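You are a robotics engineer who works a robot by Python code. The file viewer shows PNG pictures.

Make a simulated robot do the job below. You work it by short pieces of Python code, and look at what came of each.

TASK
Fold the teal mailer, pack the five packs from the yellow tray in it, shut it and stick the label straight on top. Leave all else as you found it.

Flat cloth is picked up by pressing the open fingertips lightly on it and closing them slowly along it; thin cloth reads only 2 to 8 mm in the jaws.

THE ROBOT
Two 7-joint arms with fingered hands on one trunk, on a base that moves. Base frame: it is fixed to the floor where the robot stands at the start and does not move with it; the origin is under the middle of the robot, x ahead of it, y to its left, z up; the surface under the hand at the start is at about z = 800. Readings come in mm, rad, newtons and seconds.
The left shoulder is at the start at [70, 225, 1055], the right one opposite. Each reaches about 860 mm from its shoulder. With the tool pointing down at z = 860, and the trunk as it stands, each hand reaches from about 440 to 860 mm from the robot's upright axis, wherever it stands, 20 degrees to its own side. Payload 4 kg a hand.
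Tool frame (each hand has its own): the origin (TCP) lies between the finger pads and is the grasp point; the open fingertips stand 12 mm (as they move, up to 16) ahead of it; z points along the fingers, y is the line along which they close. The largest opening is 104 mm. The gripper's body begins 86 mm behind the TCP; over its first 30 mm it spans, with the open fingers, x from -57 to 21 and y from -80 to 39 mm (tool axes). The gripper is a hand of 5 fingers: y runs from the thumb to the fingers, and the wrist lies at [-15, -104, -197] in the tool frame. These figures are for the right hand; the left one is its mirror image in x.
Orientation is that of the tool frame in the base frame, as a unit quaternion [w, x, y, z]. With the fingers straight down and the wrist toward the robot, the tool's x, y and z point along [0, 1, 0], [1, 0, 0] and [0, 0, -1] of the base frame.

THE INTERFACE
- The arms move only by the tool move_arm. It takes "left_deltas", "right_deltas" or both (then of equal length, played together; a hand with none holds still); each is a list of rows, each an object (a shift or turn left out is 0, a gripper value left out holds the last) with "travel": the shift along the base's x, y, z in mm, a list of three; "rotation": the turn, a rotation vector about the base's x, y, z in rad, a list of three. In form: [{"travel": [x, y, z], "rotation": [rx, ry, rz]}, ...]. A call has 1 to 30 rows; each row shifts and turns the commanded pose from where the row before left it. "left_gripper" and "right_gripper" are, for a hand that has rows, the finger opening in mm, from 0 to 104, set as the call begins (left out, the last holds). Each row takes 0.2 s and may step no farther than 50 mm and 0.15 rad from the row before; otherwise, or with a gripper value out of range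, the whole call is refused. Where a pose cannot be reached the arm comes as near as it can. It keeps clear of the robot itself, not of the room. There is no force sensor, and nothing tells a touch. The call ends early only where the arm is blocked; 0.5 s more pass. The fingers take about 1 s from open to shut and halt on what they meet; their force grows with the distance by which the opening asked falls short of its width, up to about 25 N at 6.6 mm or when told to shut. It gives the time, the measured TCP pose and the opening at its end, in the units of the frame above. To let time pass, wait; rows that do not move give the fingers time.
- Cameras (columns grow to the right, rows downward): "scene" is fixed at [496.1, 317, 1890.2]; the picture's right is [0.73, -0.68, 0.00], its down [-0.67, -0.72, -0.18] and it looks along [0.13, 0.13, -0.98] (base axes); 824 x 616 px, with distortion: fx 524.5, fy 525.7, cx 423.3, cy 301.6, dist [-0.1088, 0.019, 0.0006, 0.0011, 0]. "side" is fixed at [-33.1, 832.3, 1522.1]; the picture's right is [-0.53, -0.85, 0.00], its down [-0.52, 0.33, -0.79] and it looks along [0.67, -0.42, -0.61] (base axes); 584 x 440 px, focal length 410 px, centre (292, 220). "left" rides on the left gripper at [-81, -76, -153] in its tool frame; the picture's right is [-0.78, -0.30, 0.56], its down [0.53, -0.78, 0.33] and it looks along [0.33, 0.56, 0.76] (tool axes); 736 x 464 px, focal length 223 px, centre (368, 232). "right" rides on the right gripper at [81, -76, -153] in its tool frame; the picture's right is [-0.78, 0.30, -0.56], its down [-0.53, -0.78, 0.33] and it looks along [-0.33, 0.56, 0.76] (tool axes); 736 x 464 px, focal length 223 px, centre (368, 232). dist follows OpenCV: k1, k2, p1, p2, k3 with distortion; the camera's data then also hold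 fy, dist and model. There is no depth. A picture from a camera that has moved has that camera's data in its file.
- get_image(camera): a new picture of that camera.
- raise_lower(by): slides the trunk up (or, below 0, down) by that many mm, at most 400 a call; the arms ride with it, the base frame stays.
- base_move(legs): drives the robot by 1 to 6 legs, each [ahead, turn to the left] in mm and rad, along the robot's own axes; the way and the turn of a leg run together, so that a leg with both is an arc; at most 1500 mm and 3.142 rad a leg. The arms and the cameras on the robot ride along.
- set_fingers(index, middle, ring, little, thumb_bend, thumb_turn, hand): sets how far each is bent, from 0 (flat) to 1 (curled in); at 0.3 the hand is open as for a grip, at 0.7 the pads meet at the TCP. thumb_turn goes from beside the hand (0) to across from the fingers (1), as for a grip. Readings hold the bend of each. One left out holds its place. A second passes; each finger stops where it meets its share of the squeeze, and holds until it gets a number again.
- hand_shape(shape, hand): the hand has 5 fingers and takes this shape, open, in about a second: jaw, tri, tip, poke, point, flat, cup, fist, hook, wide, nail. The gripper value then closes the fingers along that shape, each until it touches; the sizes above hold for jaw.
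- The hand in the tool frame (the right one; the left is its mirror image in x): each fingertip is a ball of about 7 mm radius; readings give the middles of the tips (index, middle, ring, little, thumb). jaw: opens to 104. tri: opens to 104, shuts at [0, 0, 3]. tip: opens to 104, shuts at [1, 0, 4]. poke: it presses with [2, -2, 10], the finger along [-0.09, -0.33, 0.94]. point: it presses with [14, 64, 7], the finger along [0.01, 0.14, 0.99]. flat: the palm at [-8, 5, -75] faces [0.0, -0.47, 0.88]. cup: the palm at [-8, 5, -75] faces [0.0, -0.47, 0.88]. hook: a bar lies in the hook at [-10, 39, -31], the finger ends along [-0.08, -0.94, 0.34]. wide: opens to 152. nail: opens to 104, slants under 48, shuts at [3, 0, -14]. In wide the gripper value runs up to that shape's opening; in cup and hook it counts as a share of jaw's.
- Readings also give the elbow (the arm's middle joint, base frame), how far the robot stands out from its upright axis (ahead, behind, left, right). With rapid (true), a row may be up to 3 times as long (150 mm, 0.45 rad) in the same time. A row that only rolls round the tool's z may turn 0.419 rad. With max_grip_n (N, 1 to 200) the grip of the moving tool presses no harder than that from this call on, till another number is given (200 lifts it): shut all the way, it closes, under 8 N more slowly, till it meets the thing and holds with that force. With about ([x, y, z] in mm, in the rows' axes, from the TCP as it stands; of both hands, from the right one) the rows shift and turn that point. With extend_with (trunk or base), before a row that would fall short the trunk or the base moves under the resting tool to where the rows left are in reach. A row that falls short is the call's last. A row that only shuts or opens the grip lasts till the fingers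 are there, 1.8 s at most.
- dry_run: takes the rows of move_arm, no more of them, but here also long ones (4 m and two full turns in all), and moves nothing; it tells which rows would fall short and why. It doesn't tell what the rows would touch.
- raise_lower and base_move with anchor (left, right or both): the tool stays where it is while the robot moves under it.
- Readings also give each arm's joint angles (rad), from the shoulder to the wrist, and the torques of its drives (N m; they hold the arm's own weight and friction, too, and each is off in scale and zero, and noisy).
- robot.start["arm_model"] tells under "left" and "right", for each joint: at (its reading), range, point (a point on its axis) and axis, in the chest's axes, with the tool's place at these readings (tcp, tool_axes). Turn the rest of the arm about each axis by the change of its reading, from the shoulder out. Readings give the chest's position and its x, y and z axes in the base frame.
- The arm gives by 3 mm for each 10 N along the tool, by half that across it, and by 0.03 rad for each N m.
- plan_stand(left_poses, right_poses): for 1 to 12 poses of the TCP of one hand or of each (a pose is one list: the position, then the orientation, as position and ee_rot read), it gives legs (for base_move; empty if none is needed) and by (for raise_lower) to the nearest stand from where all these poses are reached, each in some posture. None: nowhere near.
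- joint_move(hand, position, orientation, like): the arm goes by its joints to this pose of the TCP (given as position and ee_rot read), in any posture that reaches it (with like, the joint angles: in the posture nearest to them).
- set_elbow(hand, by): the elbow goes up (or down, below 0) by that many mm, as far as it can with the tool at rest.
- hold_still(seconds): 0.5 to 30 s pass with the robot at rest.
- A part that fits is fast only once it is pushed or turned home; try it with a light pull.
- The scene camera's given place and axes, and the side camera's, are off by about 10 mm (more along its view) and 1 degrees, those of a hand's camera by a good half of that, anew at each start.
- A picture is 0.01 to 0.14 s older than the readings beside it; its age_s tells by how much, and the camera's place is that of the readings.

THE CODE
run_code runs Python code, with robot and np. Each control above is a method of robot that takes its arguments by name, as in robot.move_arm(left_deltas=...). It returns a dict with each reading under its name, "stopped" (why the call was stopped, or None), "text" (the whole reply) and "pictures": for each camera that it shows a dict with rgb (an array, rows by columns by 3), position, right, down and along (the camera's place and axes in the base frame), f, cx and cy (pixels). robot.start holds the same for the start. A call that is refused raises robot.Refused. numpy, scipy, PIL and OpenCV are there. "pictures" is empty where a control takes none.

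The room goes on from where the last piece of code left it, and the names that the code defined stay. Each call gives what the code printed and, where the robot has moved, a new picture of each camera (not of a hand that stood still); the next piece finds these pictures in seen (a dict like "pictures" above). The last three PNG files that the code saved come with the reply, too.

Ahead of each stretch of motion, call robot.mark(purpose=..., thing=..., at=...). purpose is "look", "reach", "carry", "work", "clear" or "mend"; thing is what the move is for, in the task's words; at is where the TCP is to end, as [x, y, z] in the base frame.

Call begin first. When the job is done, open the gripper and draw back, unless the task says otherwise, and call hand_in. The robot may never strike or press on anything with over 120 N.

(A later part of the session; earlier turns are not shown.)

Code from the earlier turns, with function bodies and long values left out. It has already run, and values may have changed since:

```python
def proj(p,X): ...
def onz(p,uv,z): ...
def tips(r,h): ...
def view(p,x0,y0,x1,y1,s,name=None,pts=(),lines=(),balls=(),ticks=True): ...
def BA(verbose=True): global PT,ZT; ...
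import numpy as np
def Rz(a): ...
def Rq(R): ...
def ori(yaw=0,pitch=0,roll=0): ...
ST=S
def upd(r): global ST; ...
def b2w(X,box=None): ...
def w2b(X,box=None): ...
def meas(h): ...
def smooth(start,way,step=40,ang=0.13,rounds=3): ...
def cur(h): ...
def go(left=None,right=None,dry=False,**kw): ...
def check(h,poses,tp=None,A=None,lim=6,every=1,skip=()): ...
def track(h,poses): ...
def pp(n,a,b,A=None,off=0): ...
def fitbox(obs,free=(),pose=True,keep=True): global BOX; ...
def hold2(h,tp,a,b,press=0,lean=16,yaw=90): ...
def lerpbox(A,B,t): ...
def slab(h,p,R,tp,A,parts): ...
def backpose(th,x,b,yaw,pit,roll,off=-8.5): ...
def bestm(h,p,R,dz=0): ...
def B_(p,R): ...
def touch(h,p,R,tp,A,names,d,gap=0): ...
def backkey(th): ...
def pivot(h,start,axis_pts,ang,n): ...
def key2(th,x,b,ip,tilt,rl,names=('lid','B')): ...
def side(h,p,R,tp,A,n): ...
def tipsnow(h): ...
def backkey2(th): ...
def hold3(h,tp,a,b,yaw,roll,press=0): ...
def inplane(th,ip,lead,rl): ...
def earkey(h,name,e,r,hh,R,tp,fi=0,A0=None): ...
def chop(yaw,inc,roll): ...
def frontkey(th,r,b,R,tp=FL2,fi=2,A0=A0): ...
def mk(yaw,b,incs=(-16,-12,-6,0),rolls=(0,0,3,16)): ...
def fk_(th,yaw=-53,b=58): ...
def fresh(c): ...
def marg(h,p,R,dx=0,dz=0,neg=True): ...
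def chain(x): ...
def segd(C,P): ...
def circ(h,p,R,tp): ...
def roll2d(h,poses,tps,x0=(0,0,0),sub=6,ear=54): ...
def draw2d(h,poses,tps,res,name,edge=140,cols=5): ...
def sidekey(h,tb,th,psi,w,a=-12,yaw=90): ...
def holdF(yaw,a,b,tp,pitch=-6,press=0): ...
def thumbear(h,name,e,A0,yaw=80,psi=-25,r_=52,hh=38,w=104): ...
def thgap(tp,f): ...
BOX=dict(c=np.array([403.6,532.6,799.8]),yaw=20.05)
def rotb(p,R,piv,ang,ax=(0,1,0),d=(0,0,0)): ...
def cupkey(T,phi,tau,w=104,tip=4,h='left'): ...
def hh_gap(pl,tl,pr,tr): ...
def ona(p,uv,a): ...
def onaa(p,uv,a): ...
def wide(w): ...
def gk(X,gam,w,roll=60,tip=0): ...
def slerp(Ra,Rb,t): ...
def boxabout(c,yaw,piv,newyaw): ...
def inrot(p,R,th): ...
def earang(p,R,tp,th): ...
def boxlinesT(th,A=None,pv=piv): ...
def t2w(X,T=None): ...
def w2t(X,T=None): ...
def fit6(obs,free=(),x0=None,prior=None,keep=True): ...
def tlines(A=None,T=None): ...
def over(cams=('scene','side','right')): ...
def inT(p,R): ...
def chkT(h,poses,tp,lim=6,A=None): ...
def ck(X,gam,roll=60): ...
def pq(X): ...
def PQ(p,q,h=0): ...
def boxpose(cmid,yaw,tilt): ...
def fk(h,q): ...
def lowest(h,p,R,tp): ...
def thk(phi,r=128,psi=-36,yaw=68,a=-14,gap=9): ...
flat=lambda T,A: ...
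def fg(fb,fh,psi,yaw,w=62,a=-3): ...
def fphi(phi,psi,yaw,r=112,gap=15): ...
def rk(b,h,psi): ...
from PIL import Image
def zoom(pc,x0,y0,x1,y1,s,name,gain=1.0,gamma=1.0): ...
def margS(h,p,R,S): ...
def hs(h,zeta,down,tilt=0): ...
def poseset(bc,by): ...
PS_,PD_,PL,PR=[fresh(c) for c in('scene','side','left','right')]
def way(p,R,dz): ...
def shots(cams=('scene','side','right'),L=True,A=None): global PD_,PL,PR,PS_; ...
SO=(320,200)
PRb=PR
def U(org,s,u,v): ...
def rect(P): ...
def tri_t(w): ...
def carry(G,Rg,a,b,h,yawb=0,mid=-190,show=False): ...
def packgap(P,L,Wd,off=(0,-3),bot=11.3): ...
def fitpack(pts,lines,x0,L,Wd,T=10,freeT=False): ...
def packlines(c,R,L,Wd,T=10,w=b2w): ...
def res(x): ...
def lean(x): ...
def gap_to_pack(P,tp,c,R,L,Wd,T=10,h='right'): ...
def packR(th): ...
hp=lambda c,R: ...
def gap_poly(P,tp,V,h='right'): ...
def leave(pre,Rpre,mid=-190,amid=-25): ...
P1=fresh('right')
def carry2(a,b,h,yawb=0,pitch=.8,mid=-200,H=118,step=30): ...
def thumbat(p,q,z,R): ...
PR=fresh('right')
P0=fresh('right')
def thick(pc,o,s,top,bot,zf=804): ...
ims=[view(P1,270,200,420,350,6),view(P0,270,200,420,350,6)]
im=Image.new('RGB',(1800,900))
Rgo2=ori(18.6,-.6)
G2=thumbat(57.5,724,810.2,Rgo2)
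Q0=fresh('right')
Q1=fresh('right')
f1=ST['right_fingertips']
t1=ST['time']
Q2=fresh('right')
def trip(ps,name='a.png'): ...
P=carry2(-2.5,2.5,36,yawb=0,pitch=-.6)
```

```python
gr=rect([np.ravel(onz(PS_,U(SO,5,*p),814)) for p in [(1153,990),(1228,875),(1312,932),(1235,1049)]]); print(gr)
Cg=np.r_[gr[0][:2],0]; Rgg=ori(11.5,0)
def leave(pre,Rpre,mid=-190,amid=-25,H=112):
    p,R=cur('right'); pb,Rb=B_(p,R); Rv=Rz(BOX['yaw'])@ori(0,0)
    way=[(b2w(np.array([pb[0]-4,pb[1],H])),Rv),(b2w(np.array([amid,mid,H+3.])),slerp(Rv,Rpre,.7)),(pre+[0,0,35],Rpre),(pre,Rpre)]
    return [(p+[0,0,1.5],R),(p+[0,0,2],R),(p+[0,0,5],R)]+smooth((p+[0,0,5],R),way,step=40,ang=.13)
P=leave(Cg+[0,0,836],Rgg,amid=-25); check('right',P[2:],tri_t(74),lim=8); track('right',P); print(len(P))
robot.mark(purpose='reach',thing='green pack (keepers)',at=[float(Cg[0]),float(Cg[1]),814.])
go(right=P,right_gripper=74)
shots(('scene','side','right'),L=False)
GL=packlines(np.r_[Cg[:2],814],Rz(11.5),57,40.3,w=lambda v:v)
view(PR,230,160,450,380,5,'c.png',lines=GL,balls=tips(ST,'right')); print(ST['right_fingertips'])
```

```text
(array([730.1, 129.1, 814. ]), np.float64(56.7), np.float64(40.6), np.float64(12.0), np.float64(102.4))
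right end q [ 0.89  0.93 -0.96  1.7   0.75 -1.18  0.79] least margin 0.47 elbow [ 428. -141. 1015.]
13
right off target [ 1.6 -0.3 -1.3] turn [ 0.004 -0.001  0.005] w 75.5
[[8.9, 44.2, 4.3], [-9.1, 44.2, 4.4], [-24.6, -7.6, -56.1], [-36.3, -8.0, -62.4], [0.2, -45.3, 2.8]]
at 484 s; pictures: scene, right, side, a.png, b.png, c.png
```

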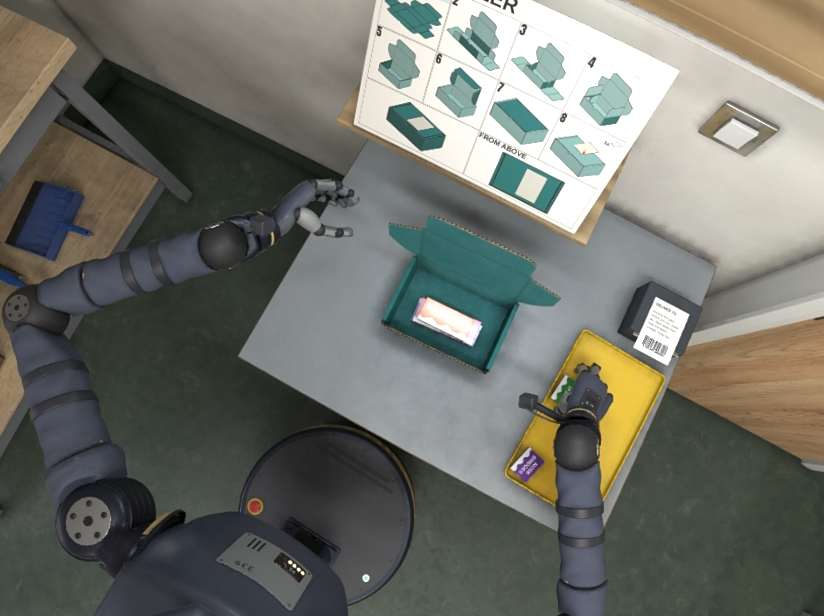

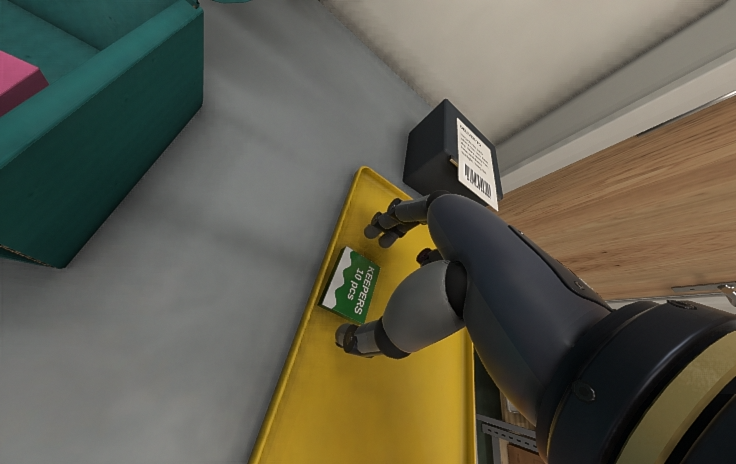

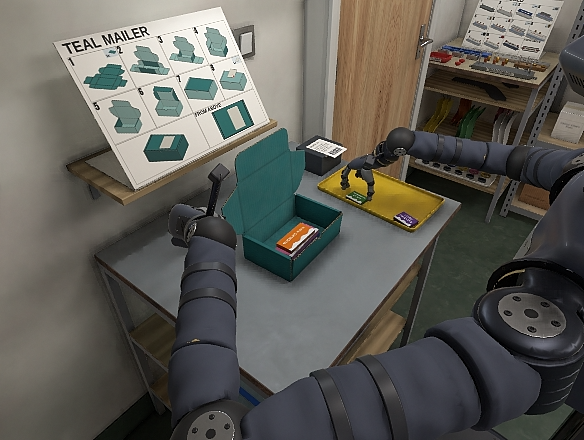

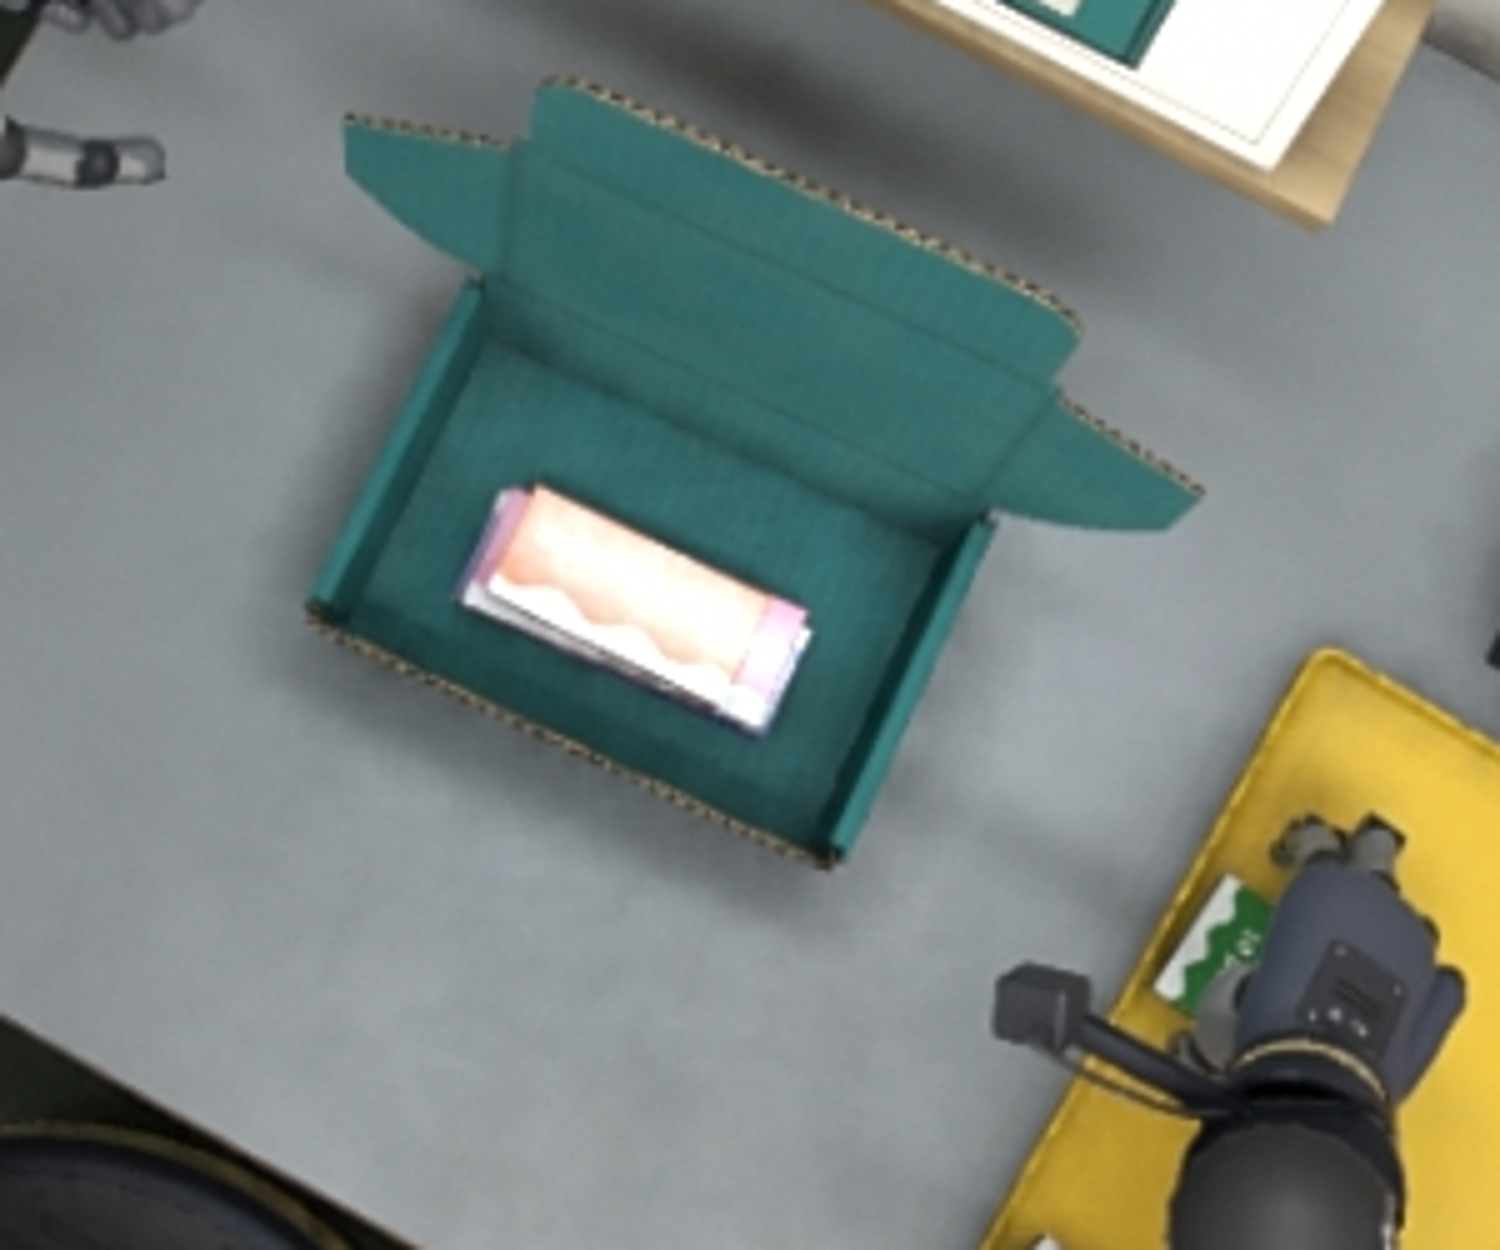

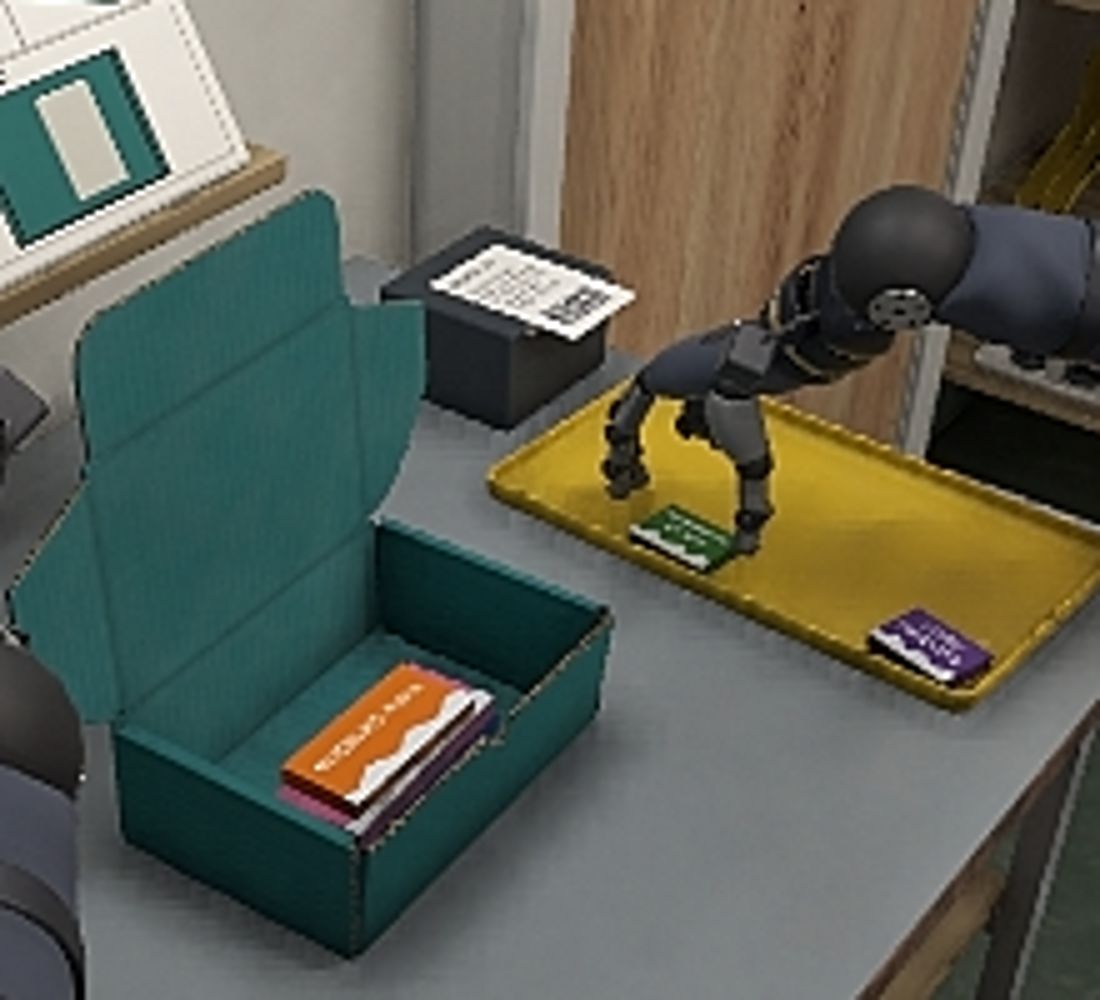

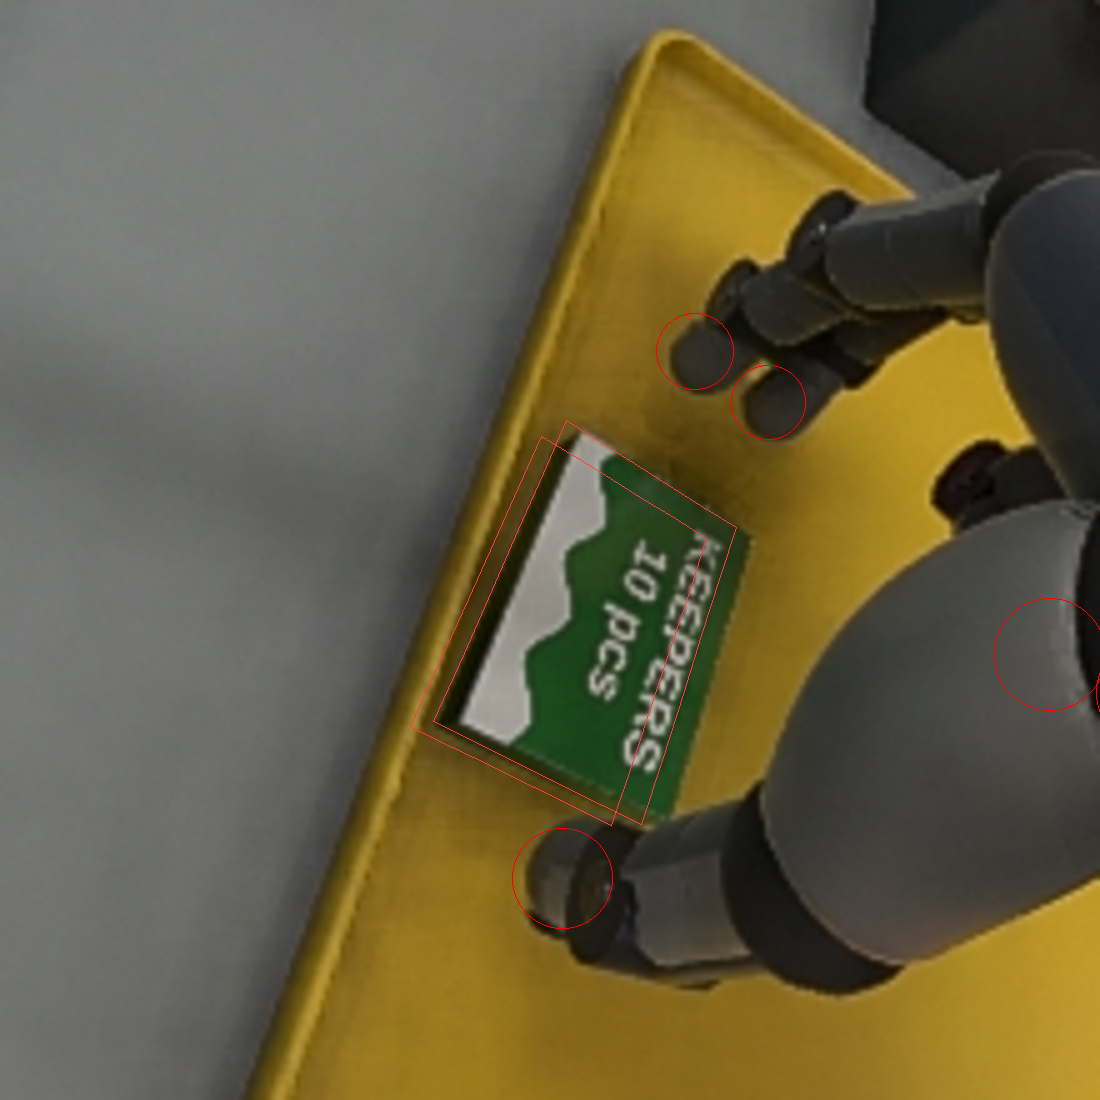

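```python
print('green',thick(PRb,(150,100),4,(872,396),(853,408)),thick(PR,(230,160),5,(583,430),(560,447)))
Rgg=ori(11.8,.2); Gg=Cg+Rz(11.8)@[0.5,-2,0]+[0,0,814.6]
go(right=[(Gg+[0,0,10],Rgg),(Gg+[0,0,3],Rgg),(Gg,Rgg)])
print(tips(ST,'right').round(1)[[0,1,4]],ST['right_joint torques'])
go(right=[(Gg,Rgg)],right_gripper=0,max_grip_n=6)
print(ST['time'],ST['right_gripper_width'],ST['right_fingertips'],tips(ST,'right').round(1)[[0,1,4]],ST['right_joint torques'])
Q0=fresh('right')
Gg2=Gg-[0,0,1.6]
go(right=[(Gg2,Rgg)]*2); upd(robot.hold_still(seconds=1.5))
print(ST['time'],ST['right_gripper_width'],ST['right_fingertips'],tips(ST,'right').round(1)[[0,1,4]],ST['right_joint torques'])
Q1=fresh('right'); trip((Q0,Q1))
```

```text
green (np.float64(10.1), np.float64(0.64)) (np.float64(9.7), np.float64(0.61))
right off target [2.5 2.3 1.4] turn [-0.001 -0.007  0.001] w 75.6
[[775.  147.3 812.1]
 [778.7 129.7 812.1]
 [689.2 120.4 812.8]] [9.78, 5.96, 7.14, 4.91, -0.36, -0.02, 0.11]
right off target [2.1 2.3 1.4] turn [ 0.001 -0.003  0.004] w 65.0
485.9 65.0 [[9.0, 37.9, 4.3], [-9.2, 39.6, 3.5], [-24.6, -7.6, -56.1], [-36.3, -8.0, -62.4], [-0.4, -41.0, 3.6]] [[768.3 146.2 812. ]
 [773.8 128.8 812.8]
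 [693.1 120.6 812.1]] [10.28, 6.77, 6.99, 4.13, -0.42, -0.16, 0.02]
right off target [3.5 0.9 2.3] turn [ 0.001 -0.003  0.004] w 52.5
488.3 50.3 [[8.9, 29.8, 3.8], [-8.8, 30.3, 4.2], [-25.4, -5.2, -65.2], [-36.6, -6.1, -71.0], [-0.1, -36.8, 3.2]] [[761.2 143.  813.2]
 [765.4 125.8 812.8]
 [697.9 120.4 813.3]] [8.87, 6.45, 5.86, 4.08, -0.4, -0.09, 0.04]
at 488 s; pictures: scene, right, side, a.png
```

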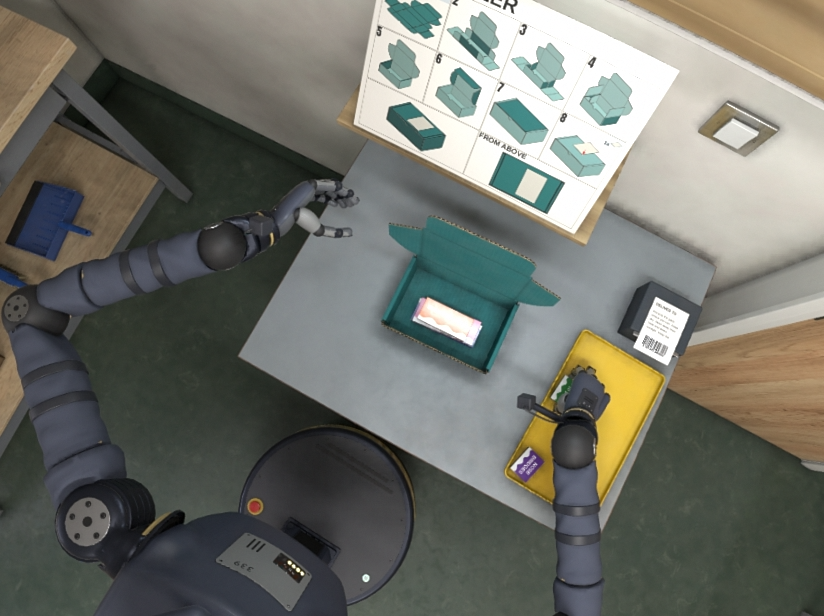

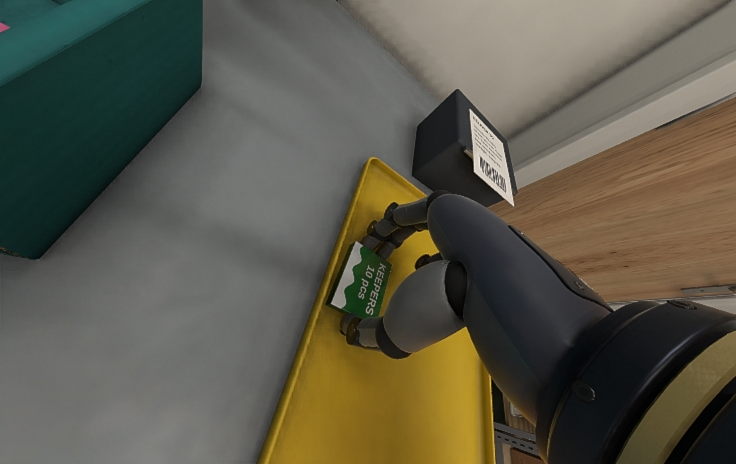

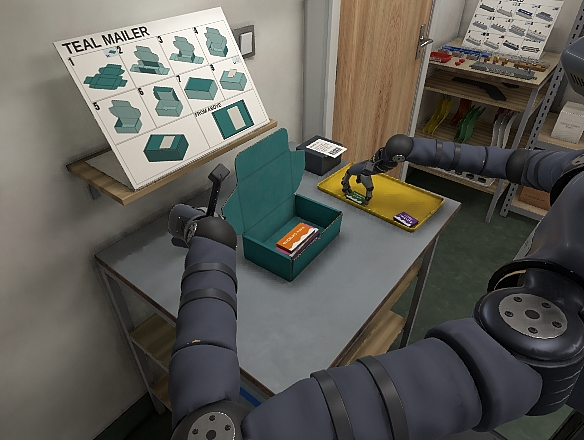

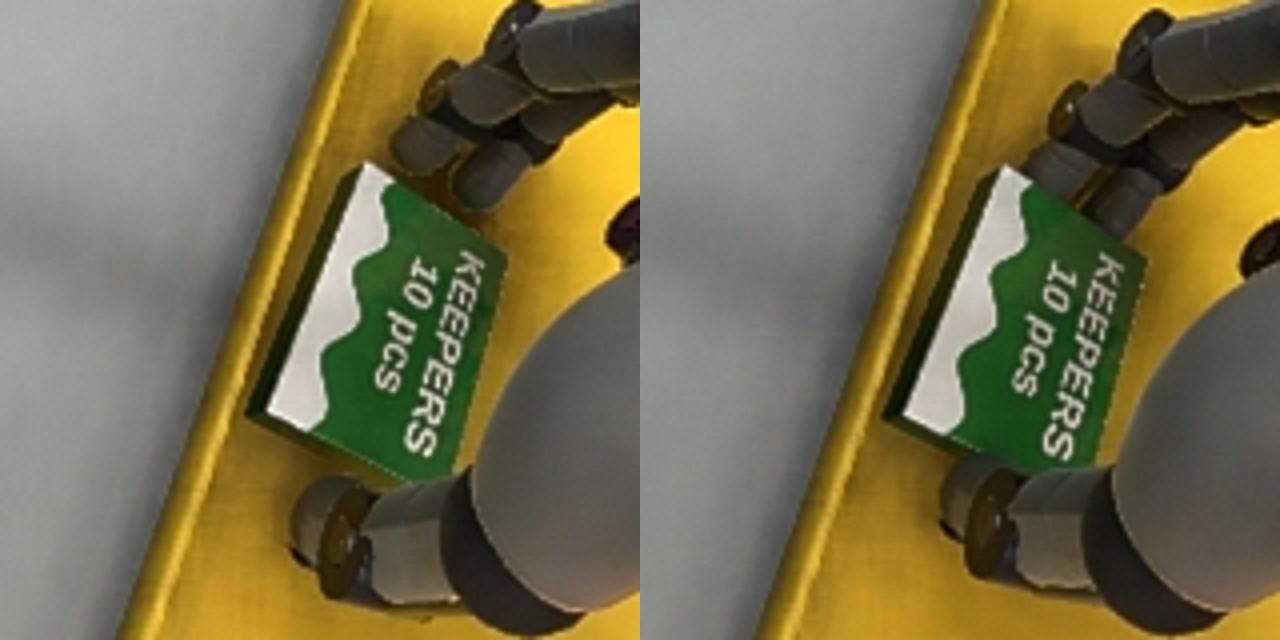

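```python
orb=rect([w2b(np.ravel(onz(PS_,U(SO,5,*p),ZT+37.5))) for p in [(489,585),(540,485),(773,600),(725,697)]]); print(orb)
tgt=(orb[0][0]+3,orb[0][1]+24,49.3)
robot.mark(purpose='carry',thing='green pack (keepers)',at=[float(v) for v in b2w(np.array(tgt))])
go(right=[(Gg2+[0,0,z],Rgg) for z in (3,7,14,25)])
Q2=fresh('right'); print(ST['right_gripper_width'],ST['right_fingertips'])
def shift(pa,pb,box=(330,245,385,315)):
    import cv2
    A=np.asarray(pa['rgb']).astype(np.float32).mean(2); B=np.asarray(pb['rgb']).astype(np.float32).mean(2); x0,y0,x1,y1=box
    r=cv2.matchTemplate(B[y0-8:y1+8,x0-8:x1+8],A[y0:y1,x0:x1],cv2.TM_CCOEFF_NORMED); j,i=np.unravel_index(r.argmax(),r.shape); return i-8,j-8,round(float(r.max()),2)
sh=shift(Q1,Q2,(345,262,380,305)); print(sh); trip((Q1,Q2),'b.png')
if abs(sh[0])<=1 and abs(sh[1])<=1 and ST['right_gripper_width']>45:
    P=carry2(*tgt,pitch=.2); check('right',P,tri_t(57),lim=10); check('right',P[-2:],tri_t(74),lim=10); print(len(P))
    go(right=P); print(ST['right_gripper_width'],B_(*meas('right'))[0],ST['right_joint torques'])
    shots(('scene','side','right'),L=False)
```

```text
(array([-9.2,  5.7, 37.5]), np.float64(44.7), np.float64(104.4), np.float64(-1.7), np.float64(89.0))
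right off target [ 1.3  1.2 -2.7] turn [-0.003  0.     0.001] w 49.8
49.8 [[8.9, 29.8, 3.8], [-8.8, 30.3, 4.2], [-25.4, -5.2, -65.2], [-36.6, -6.1, -71.0], [-0.1, -36.8, 3.2]]
(np.int64(0), np.int64(-1), 0.95)
17
right off target [ 2.4 -1.7  0.9] turn [ 0.002 -0.006  0.006] w 50.3
50.3 [-4.59849277 27.2379608  50.2010554 ] [12.3, -1.43, 6.01, 4.61, -0.56, -0.01, 0.05]
at 493 s; pictures: scene, right, side, a.png, b.png, c.png
```

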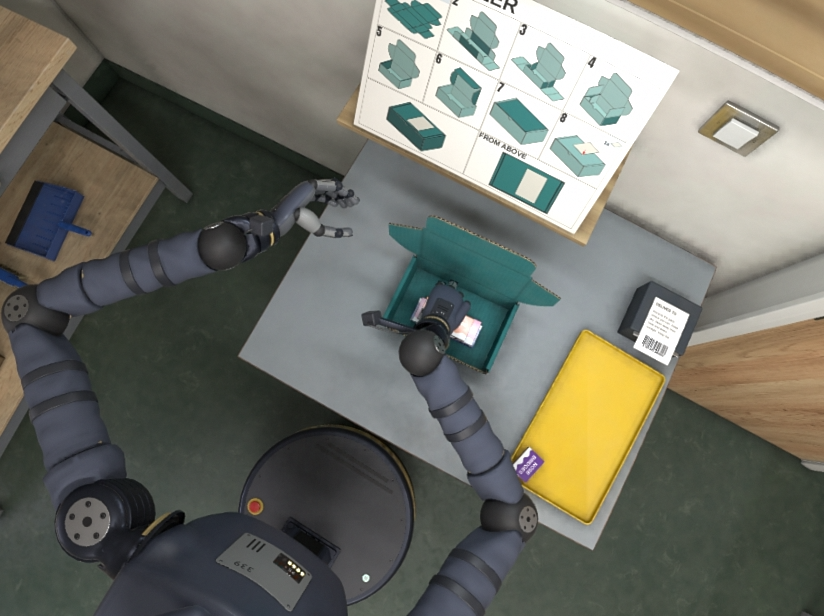

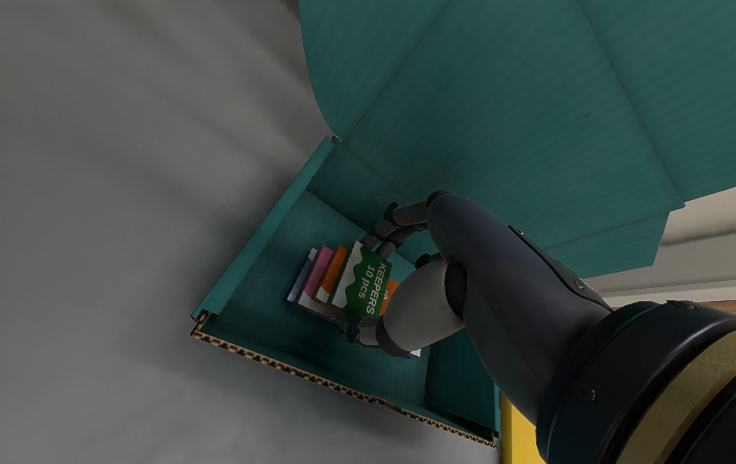

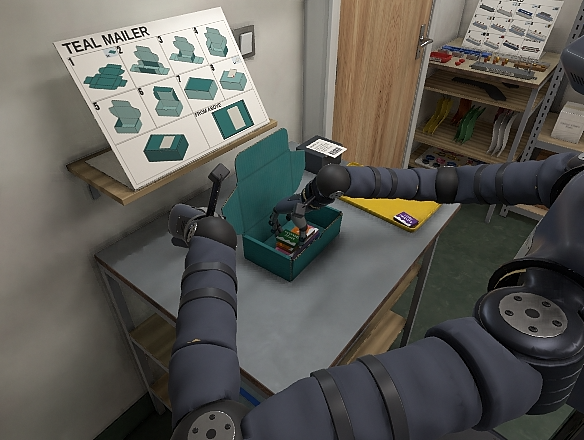

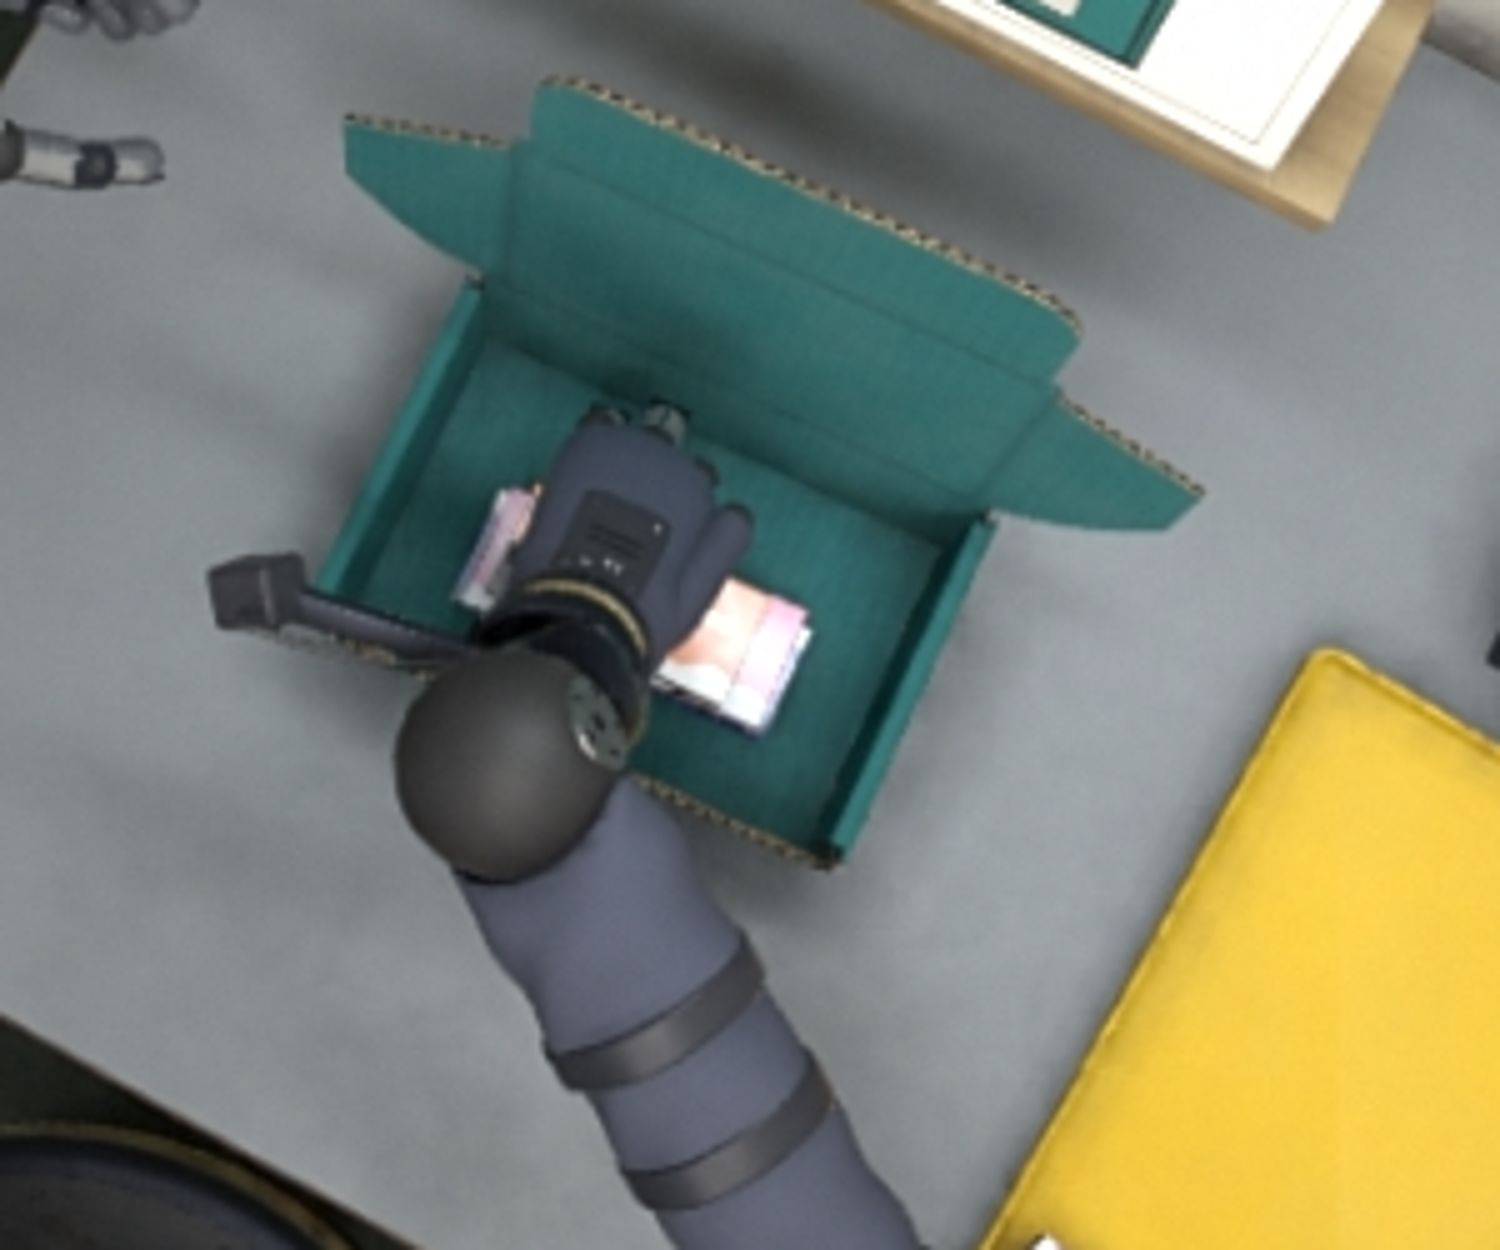

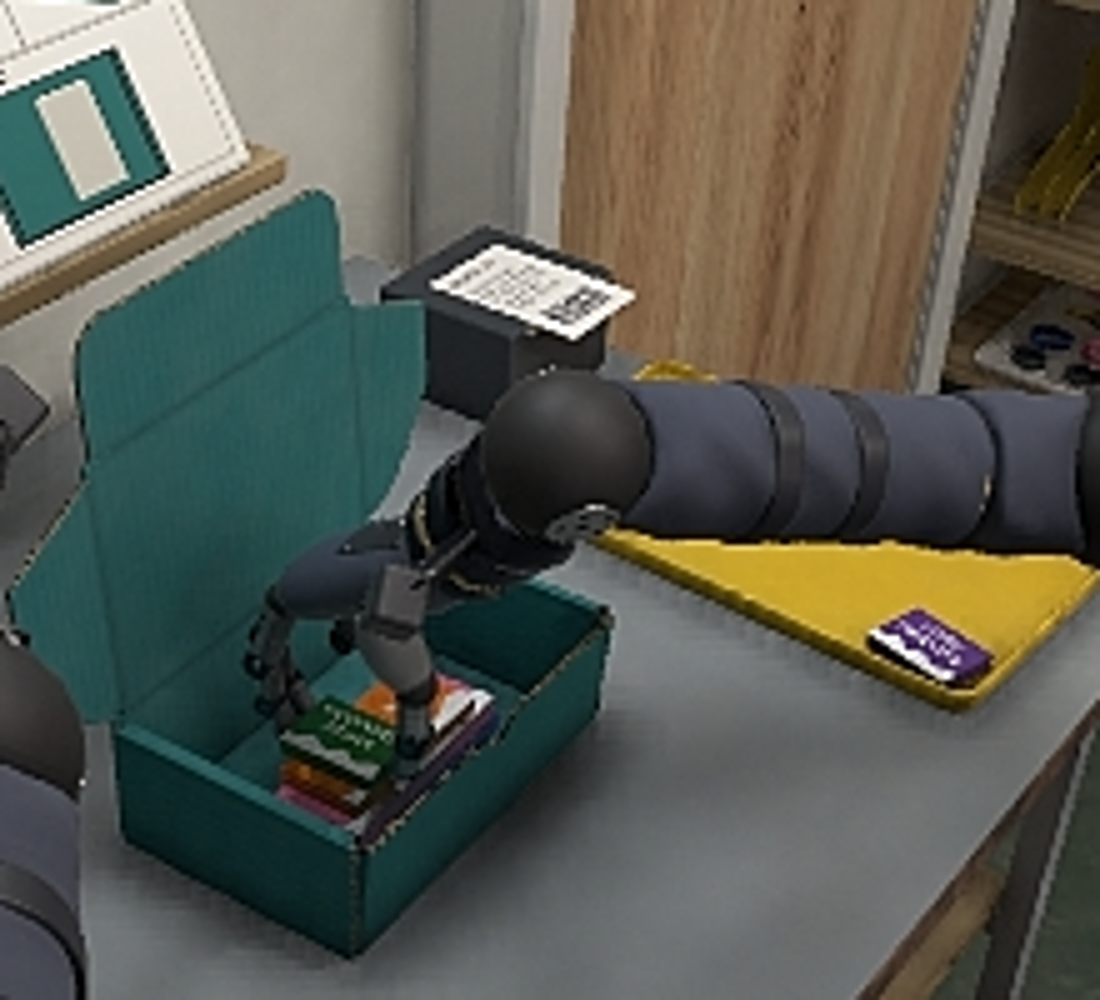

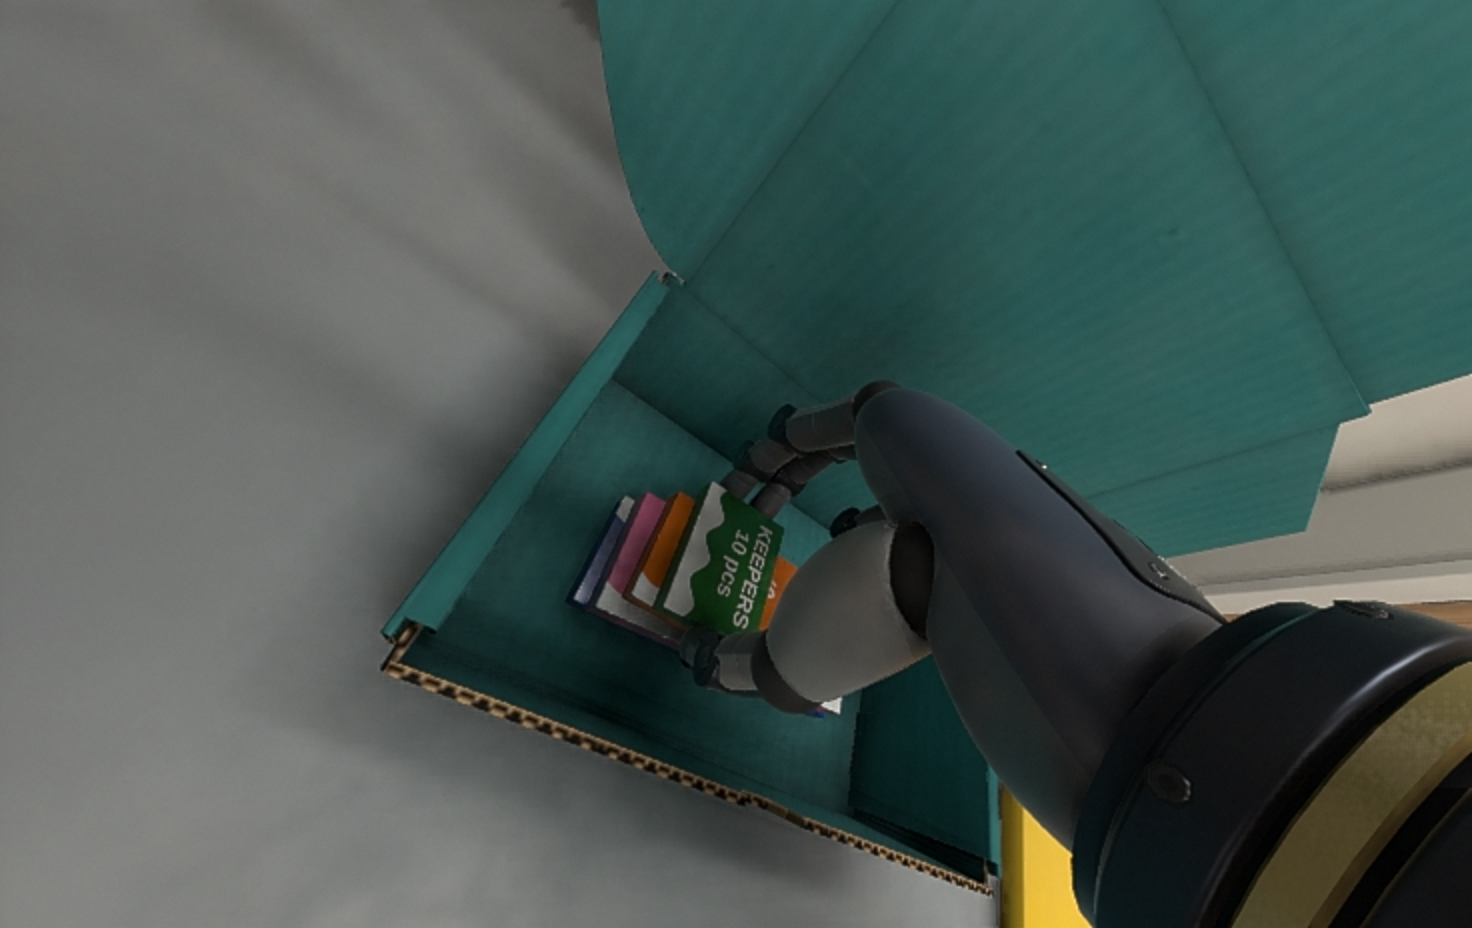

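```python
Cu=np.array([573.6,78.5,0]); eu=Rz(4)@[1,0,0]; FT=np.array([0,44.2,4.3])
def fingat(u,z,pitch): R=ori(4,pitch); return Cu+eu*u+[0,0,z]-R@FT,R
pre=fingat(10,838,-3)
P=leave(pre[0],pre[1],amid=-75,H=115); check('right',P[2:],tri_t(74),lim=8); track('right',P); print(len(P))
robot.mark(purpose='reach',thing='purple pack (nose bridges)',at=[float(v) for v in fingat(65,811,0)[0]])
go(right=P,right_gripper=74)
shots(('scene','side','right'),L=False)
UL=packlines(np.r_[Cu[:2],814.3],Rz(4),56.2,41.9,w=lambda v:v)
view(PR,230,160,450,380,5,'c.png',lines=UL,balls=tips(ST,'right')); print(ST['right_fingertips'],(tips(ST,'right')-Cu)@Rz(4))
```

```text
right end q [ 0.68  1.38 -0.99  2.4   0.67 -1.3   1.32] least margin 0.11 elbow [ 341. -236. 1081.]
15
right off target [-1.   2.3 -2.4] turn [ 0.001 -0.003  0.005] w 75.1
[[8.6, 43.9, 4.0], [-9.3, 43.7, 3.8], [-24.7, -7.0, -55.6], [-36.2, -7.8, -62.1], [0.7, -46.5, 3.2]] [[  8.88106522  11.15553427 836.03595754]
 [  8.78354742  -6.74529782 836.23770161]
 [-38.83421544 -22.41846013 898.06739225]
 [-39.25218722 -33.92365426 904.59393863]
 [-81.32658803   2.78776587 841.30565829]]
at 496 s; pictures: scene, right, side, a.png, b.png, c.png
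```

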